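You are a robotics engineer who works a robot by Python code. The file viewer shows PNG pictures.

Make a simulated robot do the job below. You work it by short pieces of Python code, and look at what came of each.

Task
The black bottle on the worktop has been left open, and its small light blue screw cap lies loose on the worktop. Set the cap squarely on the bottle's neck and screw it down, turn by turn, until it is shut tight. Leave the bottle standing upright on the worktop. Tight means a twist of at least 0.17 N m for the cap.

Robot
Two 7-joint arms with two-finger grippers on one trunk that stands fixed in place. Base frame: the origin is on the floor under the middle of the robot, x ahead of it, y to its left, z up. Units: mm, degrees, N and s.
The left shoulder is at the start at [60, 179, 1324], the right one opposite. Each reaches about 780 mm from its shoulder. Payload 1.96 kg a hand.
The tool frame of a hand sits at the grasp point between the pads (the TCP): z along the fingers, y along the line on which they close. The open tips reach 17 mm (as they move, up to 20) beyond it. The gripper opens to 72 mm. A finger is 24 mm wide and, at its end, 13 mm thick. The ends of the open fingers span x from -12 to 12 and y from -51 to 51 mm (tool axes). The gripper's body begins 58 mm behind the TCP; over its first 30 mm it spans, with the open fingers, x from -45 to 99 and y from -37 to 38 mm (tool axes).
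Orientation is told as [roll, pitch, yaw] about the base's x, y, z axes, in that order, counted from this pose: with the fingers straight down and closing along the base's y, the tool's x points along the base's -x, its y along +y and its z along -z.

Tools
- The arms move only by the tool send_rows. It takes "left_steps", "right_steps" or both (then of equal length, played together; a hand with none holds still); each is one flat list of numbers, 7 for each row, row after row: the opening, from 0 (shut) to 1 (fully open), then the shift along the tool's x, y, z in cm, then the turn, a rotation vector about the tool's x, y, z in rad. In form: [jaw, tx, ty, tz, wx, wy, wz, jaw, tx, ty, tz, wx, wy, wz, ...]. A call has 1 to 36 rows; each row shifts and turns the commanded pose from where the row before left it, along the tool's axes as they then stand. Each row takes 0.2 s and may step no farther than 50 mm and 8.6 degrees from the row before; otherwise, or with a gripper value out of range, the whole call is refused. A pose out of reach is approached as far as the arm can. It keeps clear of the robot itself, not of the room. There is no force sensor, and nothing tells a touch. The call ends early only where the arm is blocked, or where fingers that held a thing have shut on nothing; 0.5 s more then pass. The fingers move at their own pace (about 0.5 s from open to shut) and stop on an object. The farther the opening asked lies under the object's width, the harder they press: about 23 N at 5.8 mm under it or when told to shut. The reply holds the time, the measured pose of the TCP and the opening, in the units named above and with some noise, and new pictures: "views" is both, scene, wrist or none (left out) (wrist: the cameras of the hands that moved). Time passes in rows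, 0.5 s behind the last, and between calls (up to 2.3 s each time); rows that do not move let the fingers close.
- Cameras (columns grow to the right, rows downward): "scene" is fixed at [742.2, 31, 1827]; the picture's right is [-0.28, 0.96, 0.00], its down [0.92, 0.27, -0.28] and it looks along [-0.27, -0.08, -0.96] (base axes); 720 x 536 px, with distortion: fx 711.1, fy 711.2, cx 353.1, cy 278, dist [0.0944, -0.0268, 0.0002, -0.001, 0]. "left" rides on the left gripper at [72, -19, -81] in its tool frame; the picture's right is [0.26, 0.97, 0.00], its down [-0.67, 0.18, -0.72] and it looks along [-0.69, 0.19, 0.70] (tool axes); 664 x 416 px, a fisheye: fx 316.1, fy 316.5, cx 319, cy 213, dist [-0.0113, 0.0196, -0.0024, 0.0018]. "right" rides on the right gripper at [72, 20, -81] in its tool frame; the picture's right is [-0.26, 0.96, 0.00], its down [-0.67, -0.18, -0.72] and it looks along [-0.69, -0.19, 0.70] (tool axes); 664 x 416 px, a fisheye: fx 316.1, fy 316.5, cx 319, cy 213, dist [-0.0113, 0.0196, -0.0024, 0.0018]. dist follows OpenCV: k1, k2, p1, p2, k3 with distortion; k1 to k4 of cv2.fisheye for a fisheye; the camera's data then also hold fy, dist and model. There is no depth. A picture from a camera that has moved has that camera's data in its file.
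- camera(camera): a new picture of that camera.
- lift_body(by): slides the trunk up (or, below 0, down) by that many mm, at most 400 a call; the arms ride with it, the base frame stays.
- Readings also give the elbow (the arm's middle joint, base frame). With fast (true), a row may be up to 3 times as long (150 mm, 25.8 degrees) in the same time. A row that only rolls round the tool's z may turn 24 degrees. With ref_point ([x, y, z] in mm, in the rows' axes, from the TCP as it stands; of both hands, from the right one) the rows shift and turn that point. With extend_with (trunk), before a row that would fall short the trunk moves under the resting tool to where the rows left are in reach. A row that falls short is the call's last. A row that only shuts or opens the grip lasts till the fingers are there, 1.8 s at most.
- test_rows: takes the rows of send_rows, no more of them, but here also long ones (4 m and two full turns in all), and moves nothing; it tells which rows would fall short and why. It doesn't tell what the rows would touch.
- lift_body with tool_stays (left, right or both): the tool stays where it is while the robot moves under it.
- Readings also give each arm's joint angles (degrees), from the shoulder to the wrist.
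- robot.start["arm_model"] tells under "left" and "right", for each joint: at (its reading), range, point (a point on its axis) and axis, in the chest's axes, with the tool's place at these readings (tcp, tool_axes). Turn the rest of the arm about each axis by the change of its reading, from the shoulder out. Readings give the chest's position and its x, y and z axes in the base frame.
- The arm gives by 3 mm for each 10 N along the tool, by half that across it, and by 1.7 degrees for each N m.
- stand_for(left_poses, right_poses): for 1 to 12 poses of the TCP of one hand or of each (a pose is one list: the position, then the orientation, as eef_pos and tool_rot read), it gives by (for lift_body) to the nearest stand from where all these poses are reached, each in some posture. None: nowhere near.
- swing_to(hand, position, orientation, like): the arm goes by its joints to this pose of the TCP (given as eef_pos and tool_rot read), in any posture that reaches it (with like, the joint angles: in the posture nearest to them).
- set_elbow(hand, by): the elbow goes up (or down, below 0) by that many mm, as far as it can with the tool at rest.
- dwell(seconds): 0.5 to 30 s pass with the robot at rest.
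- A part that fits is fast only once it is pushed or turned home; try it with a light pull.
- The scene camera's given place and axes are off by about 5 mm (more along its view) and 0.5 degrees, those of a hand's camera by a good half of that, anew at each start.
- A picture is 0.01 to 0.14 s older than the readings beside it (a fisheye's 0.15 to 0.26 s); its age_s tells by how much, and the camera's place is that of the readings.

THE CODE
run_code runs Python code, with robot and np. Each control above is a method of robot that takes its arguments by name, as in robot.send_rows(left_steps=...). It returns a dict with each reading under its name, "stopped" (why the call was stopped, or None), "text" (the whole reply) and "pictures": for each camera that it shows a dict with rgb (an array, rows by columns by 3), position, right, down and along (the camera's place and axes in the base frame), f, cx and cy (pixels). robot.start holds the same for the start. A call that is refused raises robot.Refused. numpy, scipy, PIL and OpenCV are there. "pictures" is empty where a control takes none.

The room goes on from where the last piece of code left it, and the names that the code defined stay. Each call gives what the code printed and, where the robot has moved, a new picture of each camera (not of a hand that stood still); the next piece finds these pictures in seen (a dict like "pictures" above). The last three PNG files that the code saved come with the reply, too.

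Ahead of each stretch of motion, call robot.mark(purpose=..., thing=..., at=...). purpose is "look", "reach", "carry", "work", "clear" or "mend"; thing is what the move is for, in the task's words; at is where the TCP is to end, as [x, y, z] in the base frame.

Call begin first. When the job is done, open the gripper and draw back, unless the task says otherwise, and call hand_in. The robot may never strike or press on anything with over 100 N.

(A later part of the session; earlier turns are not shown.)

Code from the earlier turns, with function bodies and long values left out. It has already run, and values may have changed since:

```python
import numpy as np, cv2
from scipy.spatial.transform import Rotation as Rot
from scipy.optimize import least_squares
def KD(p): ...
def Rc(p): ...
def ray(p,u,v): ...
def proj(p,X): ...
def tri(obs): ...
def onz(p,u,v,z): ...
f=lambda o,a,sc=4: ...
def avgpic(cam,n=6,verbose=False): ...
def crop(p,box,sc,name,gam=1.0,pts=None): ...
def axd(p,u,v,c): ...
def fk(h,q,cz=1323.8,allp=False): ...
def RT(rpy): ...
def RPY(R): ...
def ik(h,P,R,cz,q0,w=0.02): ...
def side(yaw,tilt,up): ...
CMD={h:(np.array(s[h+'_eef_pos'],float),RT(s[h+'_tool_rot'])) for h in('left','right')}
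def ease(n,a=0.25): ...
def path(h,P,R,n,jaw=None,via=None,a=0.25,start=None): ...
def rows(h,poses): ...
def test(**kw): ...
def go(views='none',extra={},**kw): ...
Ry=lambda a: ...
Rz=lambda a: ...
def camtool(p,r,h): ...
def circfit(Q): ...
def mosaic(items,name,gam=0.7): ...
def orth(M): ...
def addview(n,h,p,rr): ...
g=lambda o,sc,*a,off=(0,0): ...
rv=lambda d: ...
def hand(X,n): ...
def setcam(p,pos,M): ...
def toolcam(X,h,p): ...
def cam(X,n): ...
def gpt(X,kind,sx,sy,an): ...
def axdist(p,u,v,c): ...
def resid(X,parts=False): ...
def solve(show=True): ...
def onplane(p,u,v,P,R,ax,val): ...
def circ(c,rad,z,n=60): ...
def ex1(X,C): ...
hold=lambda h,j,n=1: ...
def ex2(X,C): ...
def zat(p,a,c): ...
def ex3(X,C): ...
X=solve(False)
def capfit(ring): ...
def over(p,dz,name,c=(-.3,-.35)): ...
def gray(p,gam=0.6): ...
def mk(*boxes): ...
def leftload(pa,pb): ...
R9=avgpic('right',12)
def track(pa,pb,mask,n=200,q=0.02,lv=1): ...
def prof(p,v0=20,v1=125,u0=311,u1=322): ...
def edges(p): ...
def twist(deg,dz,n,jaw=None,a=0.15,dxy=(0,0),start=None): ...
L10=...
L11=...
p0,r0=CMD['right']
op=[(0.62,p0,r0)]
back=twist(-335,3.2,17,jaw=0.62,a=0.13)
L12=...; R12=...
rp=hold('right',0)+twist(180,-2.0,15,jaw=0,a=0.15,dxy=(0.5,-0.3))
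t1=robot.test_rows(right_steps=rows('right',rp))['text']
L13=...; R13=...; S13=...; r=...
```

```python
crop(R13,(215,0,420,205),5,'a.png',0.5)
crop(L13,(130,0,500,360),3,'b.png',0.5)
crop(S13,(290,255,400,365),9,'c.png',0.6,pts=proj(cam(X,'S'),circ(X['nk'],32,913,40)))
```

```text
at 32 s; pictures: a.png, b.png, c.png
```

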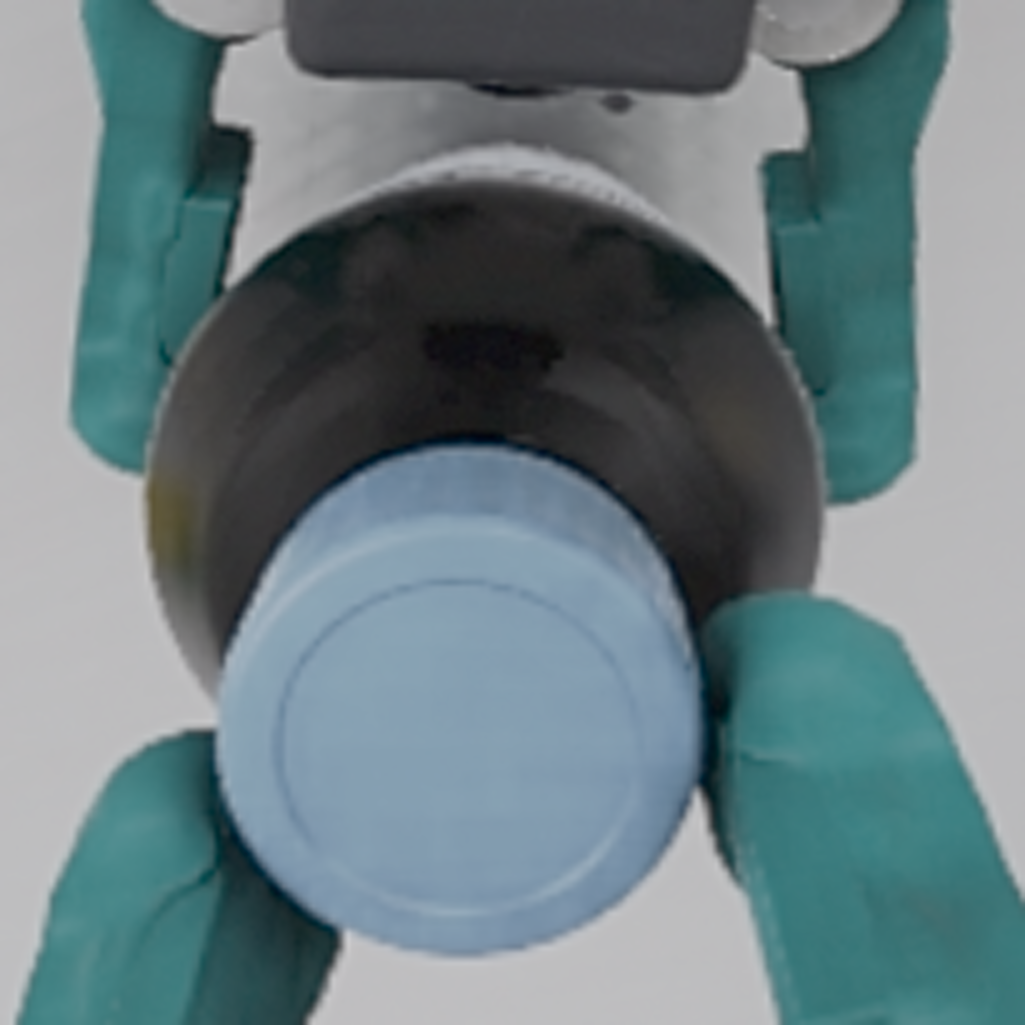

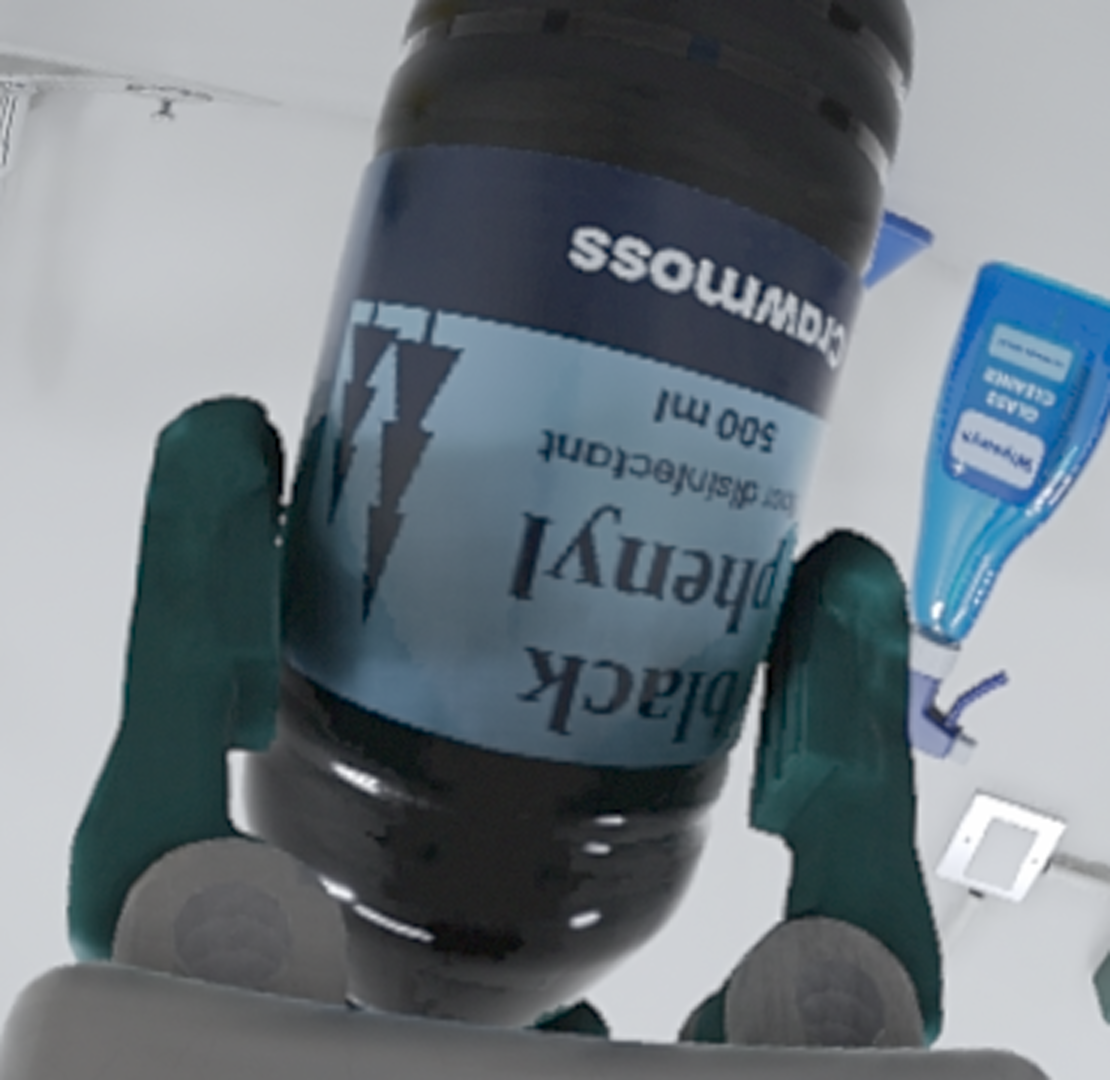

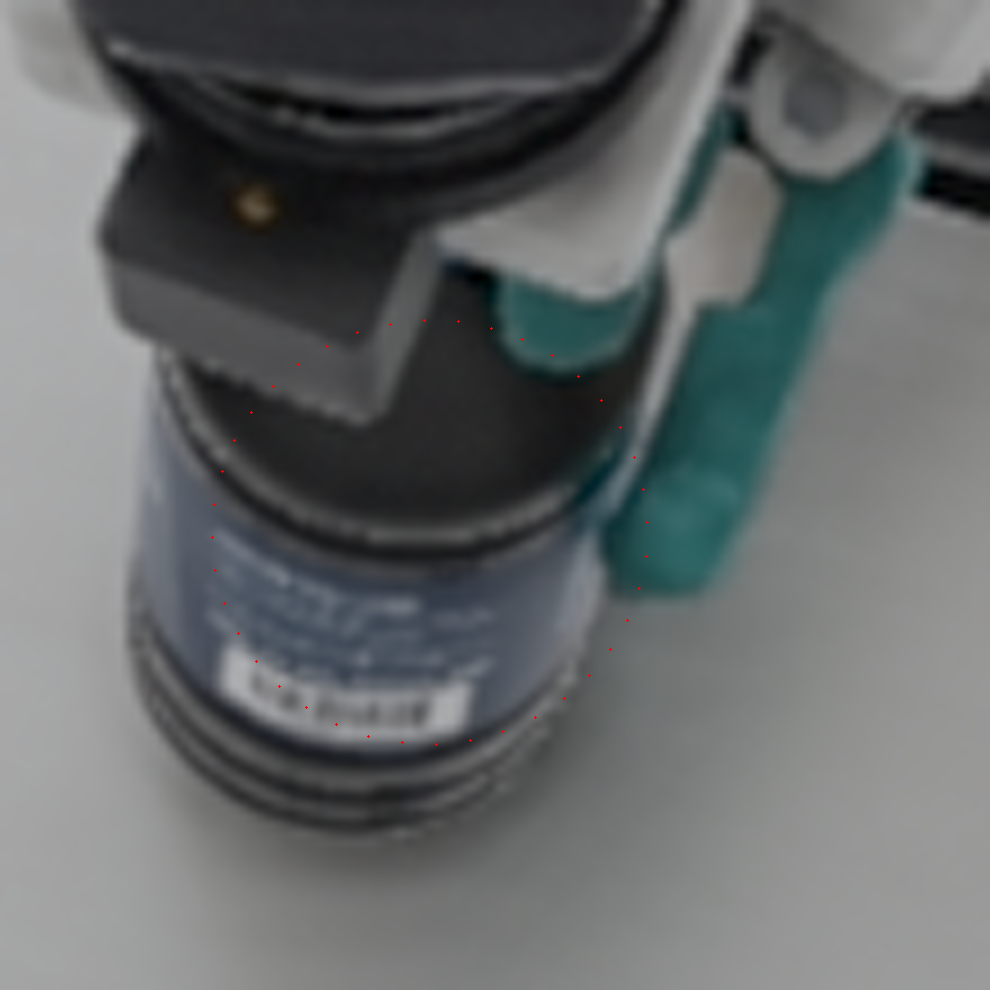

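```python
addview('R13','right',R13,r);addview('L13','left',L13,r)
def cylhit(p,a,Bc,ax,rad=32.1):
    o,d=ray(p,*a);o=o-Bc;op=o-(o@ax)*ax;dp=d-(d@ax)*ax
    A=dp@dp;Bq=op@dp;D=max(Bq*Bq-A*(op@op-rad*rad),0);t=(-Bq-np.sqrt(D))/A
    return (o+t*d)@ax
def ldist(p,a,Bc,ax):
    o,d=ray(p,*a);n=np.cross(d,ax);return abs((o-Bc)@n)/np.linalg.norm(n)
def rdist(p,a,Cc,ax):
    o,d=ray(p,*a);return np.linalg.norm(o+d*((Cc-o)@ax)/(d@ax)-Cc)
zt=X['zt'][0];B3=np.array([*X['bot'][:2],zt]);ez=np.array([0,0,1.])
hs=[np.array([cylhit(cam(X,'L3'),a,B3,ez) for a in g((130,0),3,*pp)]) for pp in([(450,150),(620,186),(800,243)],[(420,337),(600,394),(780,439)],[(340,745),(480,800),(640,821)])]
print(hs);hs=[h.mean() for h in hs]
ring13=g((215,0),5,(279,745),(300,660),(365,598),(450,580),(540,600),(610,660),(640,750),(600,850),(545,895),(470,913),(380,893),(310,835))
cb13=g((215,0),5,(330,487),(400,453),(480,443),(560,462),(625,512))
cR,cL,cS=cam(X,'R13'),cam(X,'L13'),cam(X,'S')
axf=lambda t:np.array([t[0],t[1],1])/np.linalg.norm([t[0],t[1],1])
def rb(x):
    Bc=x[:3];ax=axf(x[3:5]);o=[]
    for h,pp in zip(hs,([(450,145),(620,168),(790,232)],[(470,316),(620,350),(780,398)],[(340,695),(480,743),(640,767)])):
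        o+=[(cylhit(cL,a,Bc,ax)-h)/.5 for a in g((130,0),3,*pp)]
    o+=[(ldist(cL,a,Bc,ax)-32.1)/.5 for a in g((130,0),3,(358,180),(322,320),(292,470),(862,295),(828,420),(803,515))]
    o+=[(ldist(cS,a,Bc,ax)-32.1)/.7 for a in g((290,255),9,(147,400),(130,560),(603,590),(588,650))]
    o+=[(rdist(cS,a,Bc+hs[0]*ax,ax)-32.1)/.7 for a in g((290,255),9,(250,735),(380,764),(490,740))]
    o+=[(ldist(cR,a,Bc,ax)-32.4)/.7 for a in g((215,0),5,(143,500),(828,500))]
    return o
xb=least_squares(rb,[555,-55,915,-.1,.05]);print('body',xb.x[:3],np.degrees(np.arctan(xb.x[3:5])),np.round(xb.fun,1))
rc=lambda x:[(rdist(cR,a,x[:3],axf(x[3:5]))-11.46)/.1 for a in ring13]+[(rdist(cR,a,x[:3]-19*axf(x[3:5]),axf(x[3:5]))-15.55)/.2 for a in cb13]
xc=least_squares(rc,[533,-48,1096,-.1,.05]);print('cap',xc.x[:3],np.degrees(np.arctan(xc.x[3:5])),np.round(xc.fun,1))
xa=least_squares(lambda x:rb(x)+rc(np.r_[x[:3]+x[5]*axf(x[3:5]),x[3:5]]),[*xb.x,181]);ax=axf(xa.x[3:5]);Bc=xa.x[:3]
print('all',Bc,np.degrees(np.arctan(xa.x[3:5])),xa.x[5],np.degrees(np.arccos(ax[2])),np.round(xa.fun,1))
P,R=hand(X,'L13');print('axis in left tool',R.T@(Bc+ax*(P[2]-4-Bc[2])/ax[2]-P))
P,R=hand(X,'R13');print('cap mid in right tool',R.T@(Bc+ax*(xa.x[5]-10)-P))
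```

```text
R13 [ 537.64  -47.54 1096.06] [ 0.04 -0.34 -5.22]
L13 [ 527.24  -44.9  1002.47] [  0.9  -70.39 -21.64]
[array([45.66, 45.61, 45.71]), array([62.37, 62.85, 63.18]), array([104.94, 104.54, 105.9 ])]
body [554.29 -53.18 912.31] [-6.69  1.6 ] [-1.  -1.8 -0.6 -0.5 -1.  -0.4  3.   1.3  2.9  2.5  3.1  2.9  1.1  1.3  2.1 -1.   2.8  1.5  0.8  3.5  3.   3.6 -2.7 -1.5]
cap [ 524.92  -45.66 1094.9 ] [-10.3    2.45] [-1.8  0.3  2.  -0.1 -0.6 -1.1 -0.1 -0.9  1.6  1.6 -0.4 -1.7  1.8  0.6  0.3  0.2 -1.4]
all [558.16 -54.11 914.31] [-10.39   2.66] 183.50886182986517 10.710090633053756 [ -1.   -0.8  -0.1   0.7   0.6   0.2   1.3   0.5   1.1   3.3   3.3   2.6   1.5   1.    1.3   0.6   1.4   1.9   2.    3.5   3.    3.5 -10.3  -6.5  -1.4   0.8
   2.4   0.2  -0.3  -0.8   0.2  -0.6   1.8   1.8  -0.2  -1.4   2.2   1.1   0.9   0.8  -0.8]
axis in left tool [-1.72  0.52 16.76]
cap mid in right tool [10.88  0.36 11.19]
at 32 s; pictures: none, as the robot has not moved
```

```python
sh13=g((215,0),5,(143,520),(158,620),(200,695),(165,400),(225,295),(320,222),(700,240),(780,335),(822,450),(827,530))
def rb2(x,dl,dr):
    global cL,cR
    X2=dict(X);X2['L13']=dl;X2['R13']=dr;cL=cam(X2,'L13');cR=cam(X2,'R13')
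    Bc=x[:3];ax=axf(x[3:5]);o=rb(x)[:-2]
    o+=[(rdist(cR,a,Bc+128*ax,ax)-32.4)/.7 for a in sh13]
    o+=[(Bc[2]-zt-28*np.sqrt(1-ax[2]**2))/1.5]
    return o+list(dl/[.7,.7,.7,.1,.1,.1])+list(dr/[.7,.7,.7,.1,.1,.1])
xb=least_squares(lambda x:rb2(x,x[5:11],x[11:17]),[555,-55,915,-.1,.05]+[0]*12);print('body',xb.x[:3],np.degrees(np.arctan(xb.x[3:5])),xb.x[5:],np.round(xb.fun,1))
xa=least_squares(lambda x:rb2(x,x[6:12],x[12:18])+list(np.array(rc(np.r_[x[:3]+x[5]*axf(x[3:5]),x[3:5]]))/1.5),[*xb.x[:5],181]+[0]*12);ax=axf(xa.x[3:5]);Bc=xa.x[:3]
print('all',Bc,np.degrees(np.arctan(xa.x[3:5])),xa.x[5:],np.degrees(np.arccos(ax[2])),np.round(xa.fun,1))
def tc3(h,rad,n=40):
    Q=Rot.align_vectors([ax],[ez])[0].as_matrix();return circ((0,0),rad,h,n)@Q.T+Bc
crop(R13,(215,0,420,205),5,'a.png',0.5,pts=proj(cR,np.r_[tc3(128,32.4),tc3(xa.x[5],11.46),tc3(xa.x[5]-19,15.5),tc3(xa.x[5]-.5,15.3),tc3(5,32)]))
crop(L13,(130,0,500,360),3,'b.png',0.5,pts=proj(cL,np.concatenate([tc3(h,32.1) for h in hs+[128]])))
crop(S13,(290,255,400,365),9,'c.png',0.6,pts=proj(cS,np.concatenate([tc3(h,32.1) for h in [5,hs[0],128]])))
P,R=hand(X,'L13');print('axis in left tool',R.T@(Bc+ax*(P[2]-4-Bc[2])/ax[2]-P))
P,R=hand(X,'R13');print('cap mid in right tool',R.T@(Bc+ax*(xa.x[5]-10)-P))
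```

```text
body [561.   -53.16 915.51] [-11.68   2.22] [ 2.45  0.57  0.57  0.01 -0.04  0.01  0.46  0.27 -0.71  0.01 -0.01  0.  ] [-0.2 -0.3 -0.3  1.2  0.8 -0.4 -0.1 -0.6 -0.3  2.7  2.1  0.7  1.5  1.2  1.6  0.6  1.6  1.2  1.1  1.6  0.9  1.6  0.3  1.4  1.3 -0.3 -0.1 -0.2  1.6  0.7  0.1
  0.2 -1.1  3.5  0.8  0.8  0.1 -0.4  0.1  0.7  0.4 -1.   0.1 -0.1  0. ]
all [559.71 -53.71 914.97] [-10.66   2.74] [182.39   2.43   0.59   0.58  -0.    -0.03   0.01   1.07   0.54  -0.81   0.05  -0.04   0.01] 10.990850165496292 [-0.5 -0.4  0.1  0.7  0.6  0.1 -0.2 -0.6  0.1  2.   2.   1.3  1.7  1.2  1.3  0.9  1.5  1.3  1.5  1.9  1.2  1.9  0.7  1.7  1.6  0.2  0.4  0.3  1.4  0.4 -0.3
 -0.3 -1.1  3.5  0.8  0.8 -0.  -0.3  0.1  1.5  0.8 -1.2  0.5 -0.4  0.1 -1.2  0.1  1.1 -0.4 -0.6 -0.8  0.  -0.5  1.1  1.  -0.4 -1.2  1.4  0.7  0.6  0.5 -0.5]
axis in left tool [-2.05  1.42 17.7 ]
cap mid in right tool [ 9.99  1.02 11.8 ]
at 32 s; pictures: a.png, b.png, c.png
```

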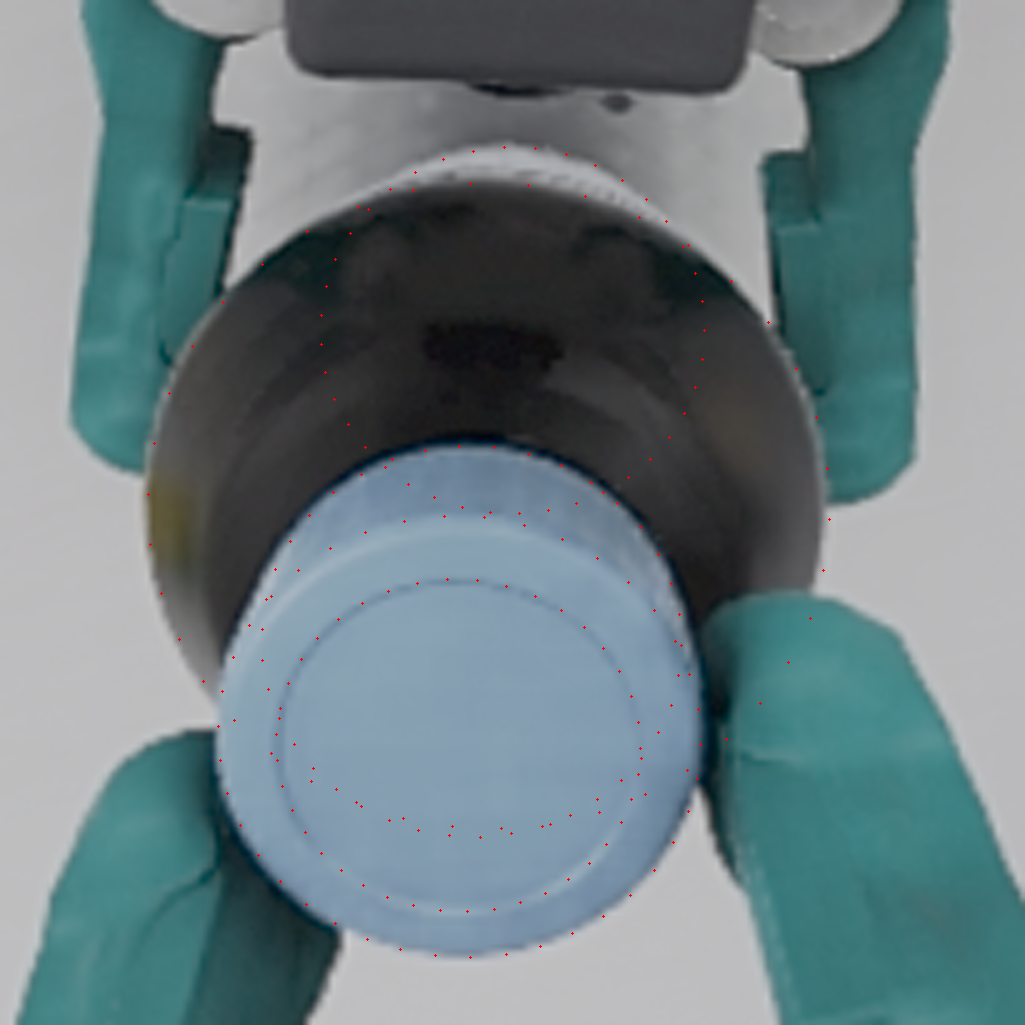

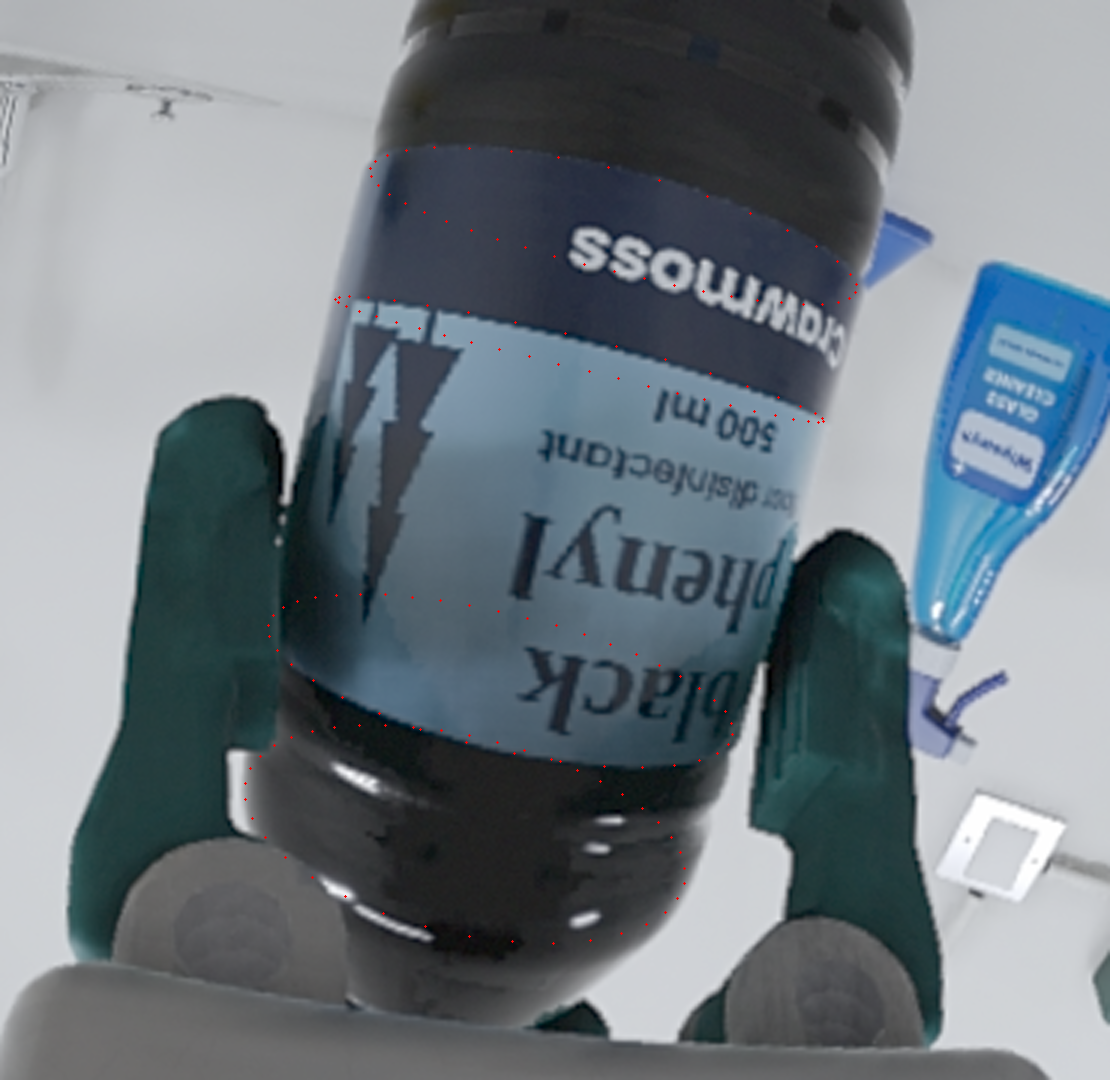

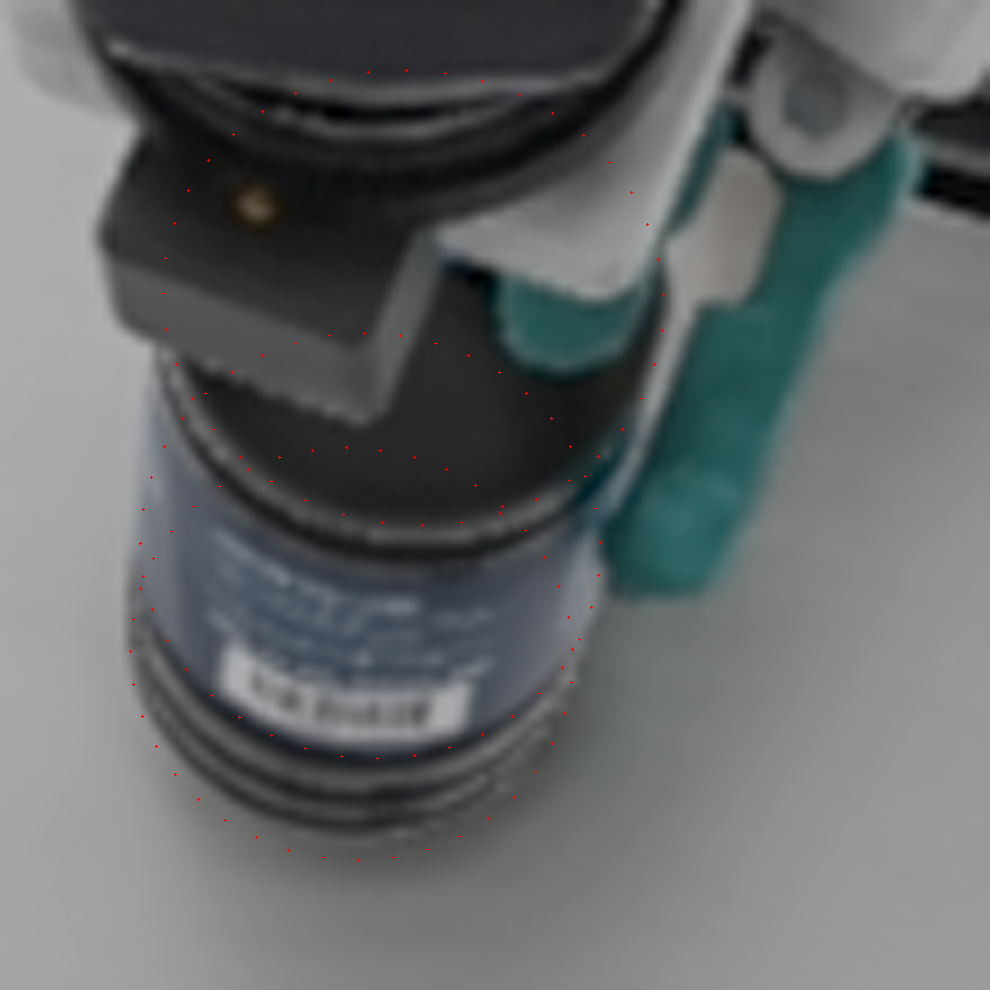

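```python
robot.mark(purpose="clear",thing="light blue screw cap",at=CMD['right'][0].round(1).tolist())
r=go(right=hold('right',0.75))
R14=avgpic('right',8);S14=avgpic('scene');L14=avgpic('left')
addview('R14','right',R14,r);addview('L14','left',L14,r)
leftload(L12,L14)
crop(R14,(215,0,420,205),5,'a.png',0.5,pts=proj(cR,np.r_[tc3(128,32.4),tc3(xa.x[5],11.46),tc3(5,32)]))
crop(L14,(130,0,500,360),3,'b.png',0.5,pts=proj(cL,np.concatenate([tc3(h,32.1) for h in hs+[128]])))
crop(S14,(290,255,400,365),9,'c.png',0.6,pts=proj(cS,np.concatenate([tc3(h,32.1) for h in [5,hs[0],128]])))
```

```text
time: 33.4
left_eef_pos: [530.1, -44.8, 1001.9]
left_tool_rot: [0.7, -70.3, -20.5]
left_finger_gap: 65.6
left_joint angles: [-5.5, 73.8, 22.8, 102.6, 0.4, -64.1, -23.5]
left_elbow: [327.0, 139.1, 1352.0]
right_eef_pos: [536.3, -48.3, 1094.3]
right_tool_rot: [0.0, -0.1, -5.9]
right_finger_gap: 54.4
right_joint angles: [-18.9, 49.7, -5.1, 80.4, 5.0, 49.8, 18.3]
right_elbow: [279.0, -107.9, 1457.6]
right joints allow a turn about the tool's z of: [170.0, -210.0]
trunk travel left (down, up): [-854.0, 136.0]
chest position: [4.1, -0.1, 1308.3]
chest axes: [[1.0, 0.0, -0.0025], [0.0, 1.0, 0.0], [0.0025, 0.0, 1.0]]
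cmd left [ 533.06  -45.29 1000.37] [ -0. -70. -20.]
cmd right [ 538.7   -47.71 1094.01] [ 0.  0. -6.]
R14 [ 536.1   -48.62 1093.68] [-0.02 -0.21 -5.87]
L14 [ 530.61  -45.04 1002.58] [  0.64 -70.3  -20.56]
tap [ 0.02 -0.67]; spray [ 0.62 -1.31]; scan [ 0.63 -0.9 ]; stamp [ 1.11 -1.05]; sock [ 0.65 -1.08]; label [ 1.83 -7.14]; 
 left hand shift [1.01 0.23 0.38] turn (deg, base axes) [ 0.03 -0.27 -0.03]
at 33 s; pictures: scene, right, a.png, b.png, c.png
```

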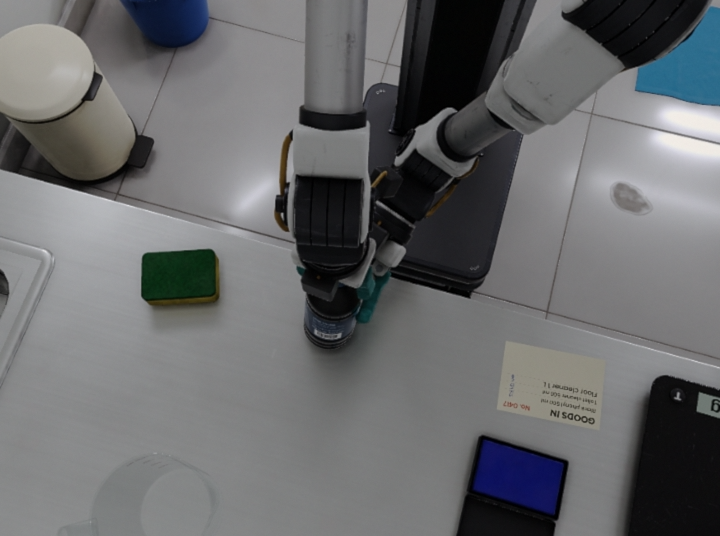

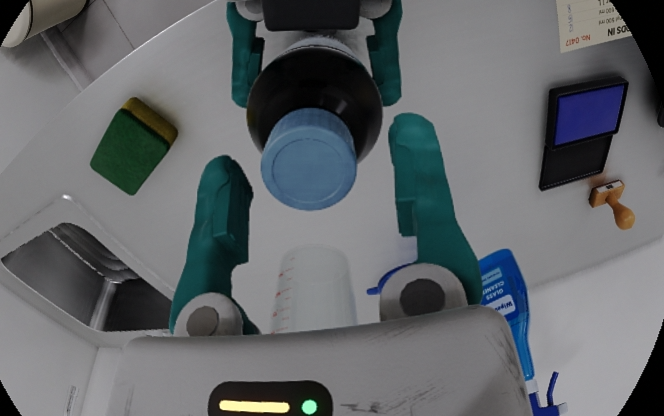

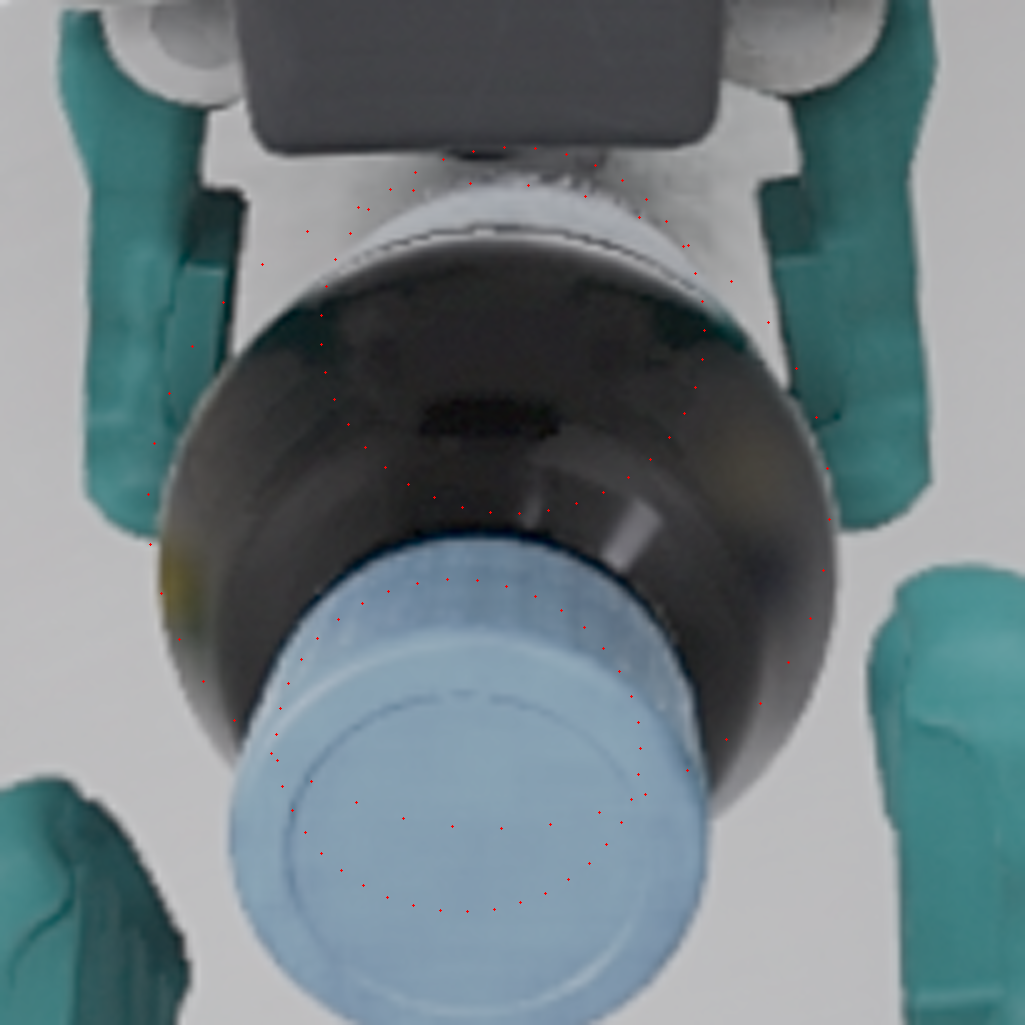

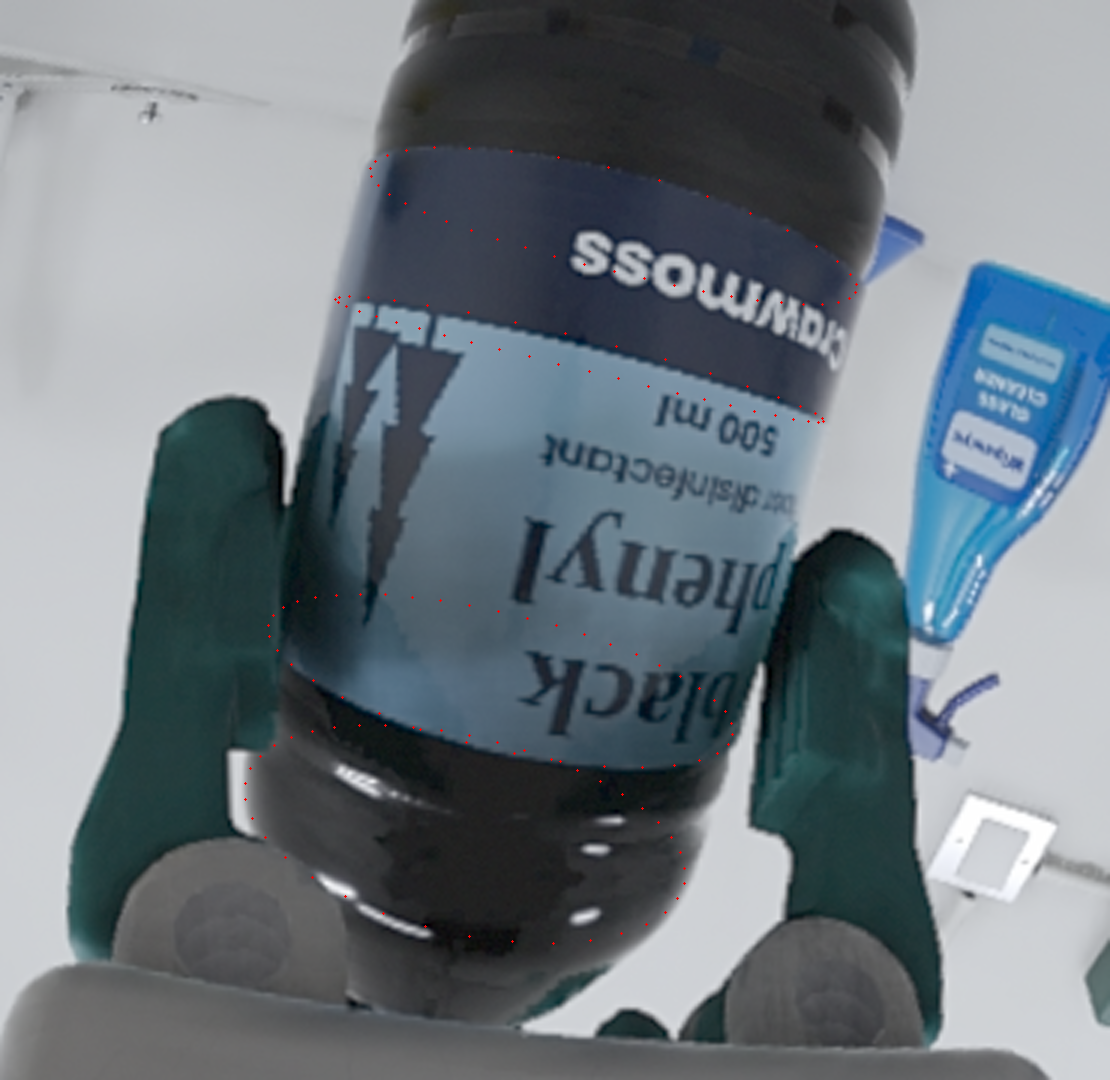

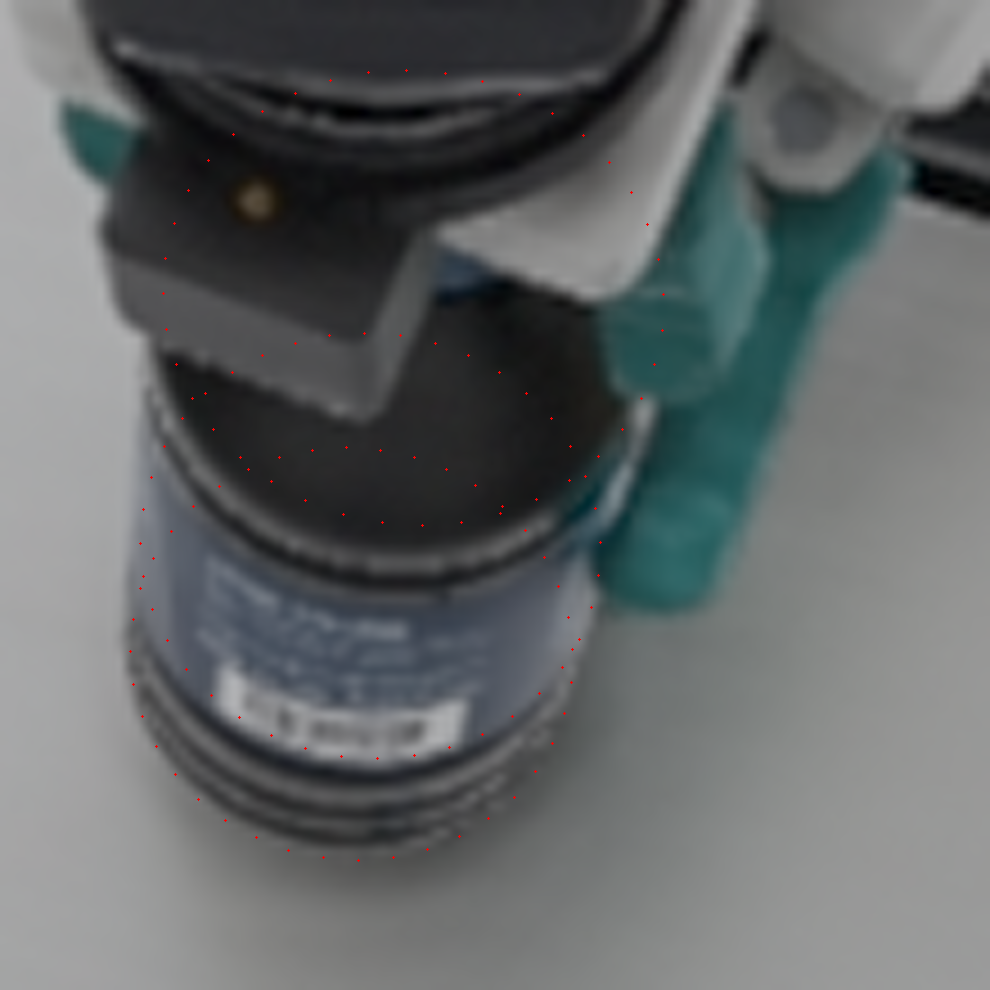

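```python
def fitbottle(nl,nr,labL,silL,silS,labS,sh,ring,cb,x0):
    def res(x):
        X2=dict(X);X2[nl]=x[6:12];X2[nr]=x[12:18];cL=cam(X2,nl);cR=cam(X2,nr)
        Bc=x[:3];ax=axf(x[3:5]);o=[]
        for h,pp in zip(hs,labL): o+=[(cylhit(cL,a,Bc,ax)-h)/.5 for a in pp]
        o+=[(ldist(cL,a,Bc,ax)-32.5)/.5 for a in silL]
        o+=[(ldist(cS,a,Bc,ax)-32.6)/.7 for a in silS]
        o+=[(rdist(cS,a,Bc+hs[0]*ax,ax)-32.1)/.8 for a in labS]
        o+=[(rdist(cR,a,Bc+128*ax,ax)-32.4)/.8 for a in sh]
        o+=[(rdist(cR,a,Bc+x[5]*ax,ax)-11.46)/.15 for a in ring]+[(rdist(cR,a,Bc+(x[5]-19)*ax,ax)-15.55)/.3 for a in cb]
        o+=[(Bc[2]-zt-24*np.sqrt(1-ax[2]**2+1e-9))/1.]
        return o+list(x[6:18]/([1,1,1,.1,.1,.1]*2))
    q=least_squares(res,list(x0)+[0]*12);print(q.x[:3],np.degrees(np.arctan(q.x[3:5])),q.x[5:],np.round(q.fun,1));return q.x
gl=lambda *a:g((130,0),3,*a);gs=lambda *a:g((290,255),9,*a);gr=lambda *a:g((215,0),5,*a)
xq=fitbottle('L14','R14',[gl((450,147),(620,170),(790,234)),gl((470,321),(620,355),(780,402)),gl((340,699),(480,747),(640,770))],
 gl((358,180),(322,320),(292,470),(864,295),(829,420),(803,515)),gs((143,420),(126,570),(598,605),(584,660)),gs((245,750),(375,779),(485,755)),
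 gr((160,580),(180,680),(225,750),(180,460),(235,358),(720,305),(790,395),(830,500),(838,580),(800,720)),
 gr((291,845),(312,770),(380,712),(465,694),(550,712),(620,770),(647,850),(610,950),(550,995),(475,1013),(390,995),(320,935)),gr((340,582),(410,545),(490,535),(570,555),(635,603)),xa.x[:6])
Bc=xq[:3];ax=axf(xq[3:5]);ang=np.degrees(np.arccos(ax[2]));ld=np.array([*ax[:2],0])/np.linalg.norm(ax[:2])
C=np.array([*Bc[:2],zt])+24*ld;w=np.cross(ax,ez);w/=np.linalg.norm(w);print(ang,C,w)
Pa=hand(X,'L14')[0];p0,r0=CMD['left']
lp=[(0,p0+(C+rv(w*ang*u)@(Pa-C)-Pa),rv(w*ang*u)@r0) for u in ease(10,.35)]
rp=path('right',[505,-95,1150],RT([0,0,-6]),10,jaw=.75,via=[536,-50,1145])
print(lp[-1][1],RPY(lp[-1][2]),C+rv(w*ang)@(Bc-C))
test(left=lp,right=rp)
```

```text
[561.46 -53.13 914.78] [-9.79  2.06] [183.46   2.12   0.27   0.58   0.    -0.02   0.     1.16   1.53  -0.58   0.02  -0.02   0.  ] [-0.3 -0.7 -0.1  0.9  0.6 -0.1  0.1 -0.6  0.   1.   1.   0.1  0.8  0.4  0.6 -0.9  1.   0.5  0.2  1.2  0.5  1.3  0.4  0.9  0.5 -0.1  0.4  1.5  0.2 -0.4 -0.3
  0.3 -1.2 -0.1 -0.1 -0.2  0.2  0.  -0.6 -1.1 -0.2  1.2  0.9 -1.1  0.7  0.7  0.6  0.3 -0.5 -0.7  2.1  0.3  0.6  0.  -0.2  0.   1.2  1.5 -0.6  0.2 -0.2  0. ]
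9.99964368899383 [537.97 -48.22 911.32] [ 0.2   0.98 -0.  ]
[ 548.69  -48.55 1000.35] [ -2.85 -60.07 -17.41] [561.69 -53.17 910.56]
every row is in reach
at 33 s; pictures: scene
```

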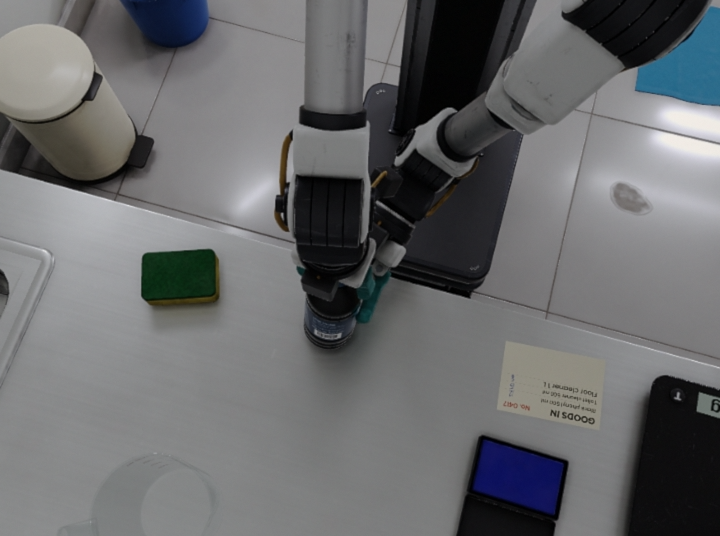

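```python
rp=path('right',[500,-180,1150],RT([0,0,-6]),14,jaw=.75,via=[539,-42,1160])
for q in rp[:7]:print(q[1])
# rise straight first, then curve away
p0=CMD['right'][0];pts=np.array([p0,p0+[0,0,60],p0+[-4,-5,62],[500,-180,1152]])
rp=[(.75,(1-u)**3*pts[0]+3*u*(1-u)**2*pts[1]+3*u*u*(1-u)*pts[2]+u**3*pts[3],CMD['right'][1]) for u in ease(14,.2)]
for q in rp:print(q[1])
lp2=hold('left',0,4)+lp
t1=robot.test_rows(left_steps=rows('left',lp2),right_steps=rows('right',rp))['text'];print(t1)
if 'every row' in t1:
    robot.mark(purpose="mend",thing="black bottle",at=lp[-1][1].round(1).tolist())
    r=go(left=lp2,right=rp)
    R15=avgpic('right',8);S15=avgpic('scene');L15=avgpic('left')
    addview('R15','right',R15,r);addview('L15','left',L15,r)
    Bc=np.array([561.7,-53.2,zt]);ax=ez
    crop(R15,(400,20,600,240),5,'a.png',0.5,pts=proj(cam(X,'R15'),np.r_[tc3(128,32.4),tc3(183,15.3),tc3(hs[0],32.1),tc3(8,32)]))
    crop(L15,(130,0,500,360),3,'b.png',0.5,pts=proj(cam(X,'L15'),np.concatenate([tc3(h,32.1) for h in hs+[128]])))
    crop(S15,(280,255,390,365),9,'c.png',0.6,pts=proj(cS,np.concatenate([tc3(h,32.1) for h in [8,hs[0],128]]+[tc3(183,15.3)])))
```

```text
[ 538.7   -47.58 1095.83]
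[ 538.62  -47.52 1101.04]
[ 538.18  -48.48 1109.13]
[ 537.01  -51.91 1118.9 ]
[ 535.1   -58.02 1127.66]
[ 532.48  -66.73 1135.05]
[ 529.14  -78.05 1141.06]
[ 538.7   -47.71 1096.9 ]
[ 538.65  -47.8  1104.9 ]
[ 538.38  -48.37 1116.45]
[ 537.71  -50.01 1127.17]
[ 536.56  -53.19 1135.7 ]
[ 534.81  -58.43 1142.25]
[ 532.34  -66.21 1147.05]
[ 529.04  -77.04 1150.33]
[ 524.79  -91.43 1152.29]
[ 519.48 -109.86 1153.18]
[ 513.   -132.85 1153.2 ]
[ 506.21 -157.32 1152.68]
[ 501.6  -174.12 1152.18]
[ 500. -180. 1152.]
every row is in reach
time: 37.0
left_eef_pos: [545.6, -48.6, 1003.5]
left_tool_rot: [-3.1, -60.2, -17.2]
left_finger_gap: 65.6
left_joint angles: [-4.8, 69.5, 23.7, 100.4, 6.5, -48.2, -25.3]
left_elbow: [321.2, 144.8, 1373.1]
right_eef_pos: [498.1, -181.4, 1149.6]
right_tool_rot: [0.1, -0.3, -5.7]
right_finger_gap: 54.4
right_joint angles: [-5.4, 32.8, -7.0, 98.2, 5.1, 49.1, 2.0]
right_elbow: [237.2, -165.4, 1519.2]
left joints allow a turn about the tool's z of: [240.0, -160.0]
right joints allow a turn about the tool's z of: [190.0, -200.0]
trunk travel left (down, up): [-854.0, 136.0]
chest position: [2.9, -1.2, 1308.7]
chest axes: [[1.0, -0.0001, -0.0023], [0.0001, 1.0, 0.0005], [0.0023, -0.0005, 1.0]]
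cmd left [ 548.69  -48.55 1000.35] [ -2.85 -60.07 -17.41]
cmd right [ 500. -180. 1152.] [ 0.  0. -6.]
R15 [ 498.2  -180.64 1149.2 ] [-0.01 -0.31 -5.74]
L15 [ 545.78  -48.46 1003.88] [ -3.21 -60.25 -17.15]
at 37 s; pictures: scene, right, left, a.png, b.png, c.png
```

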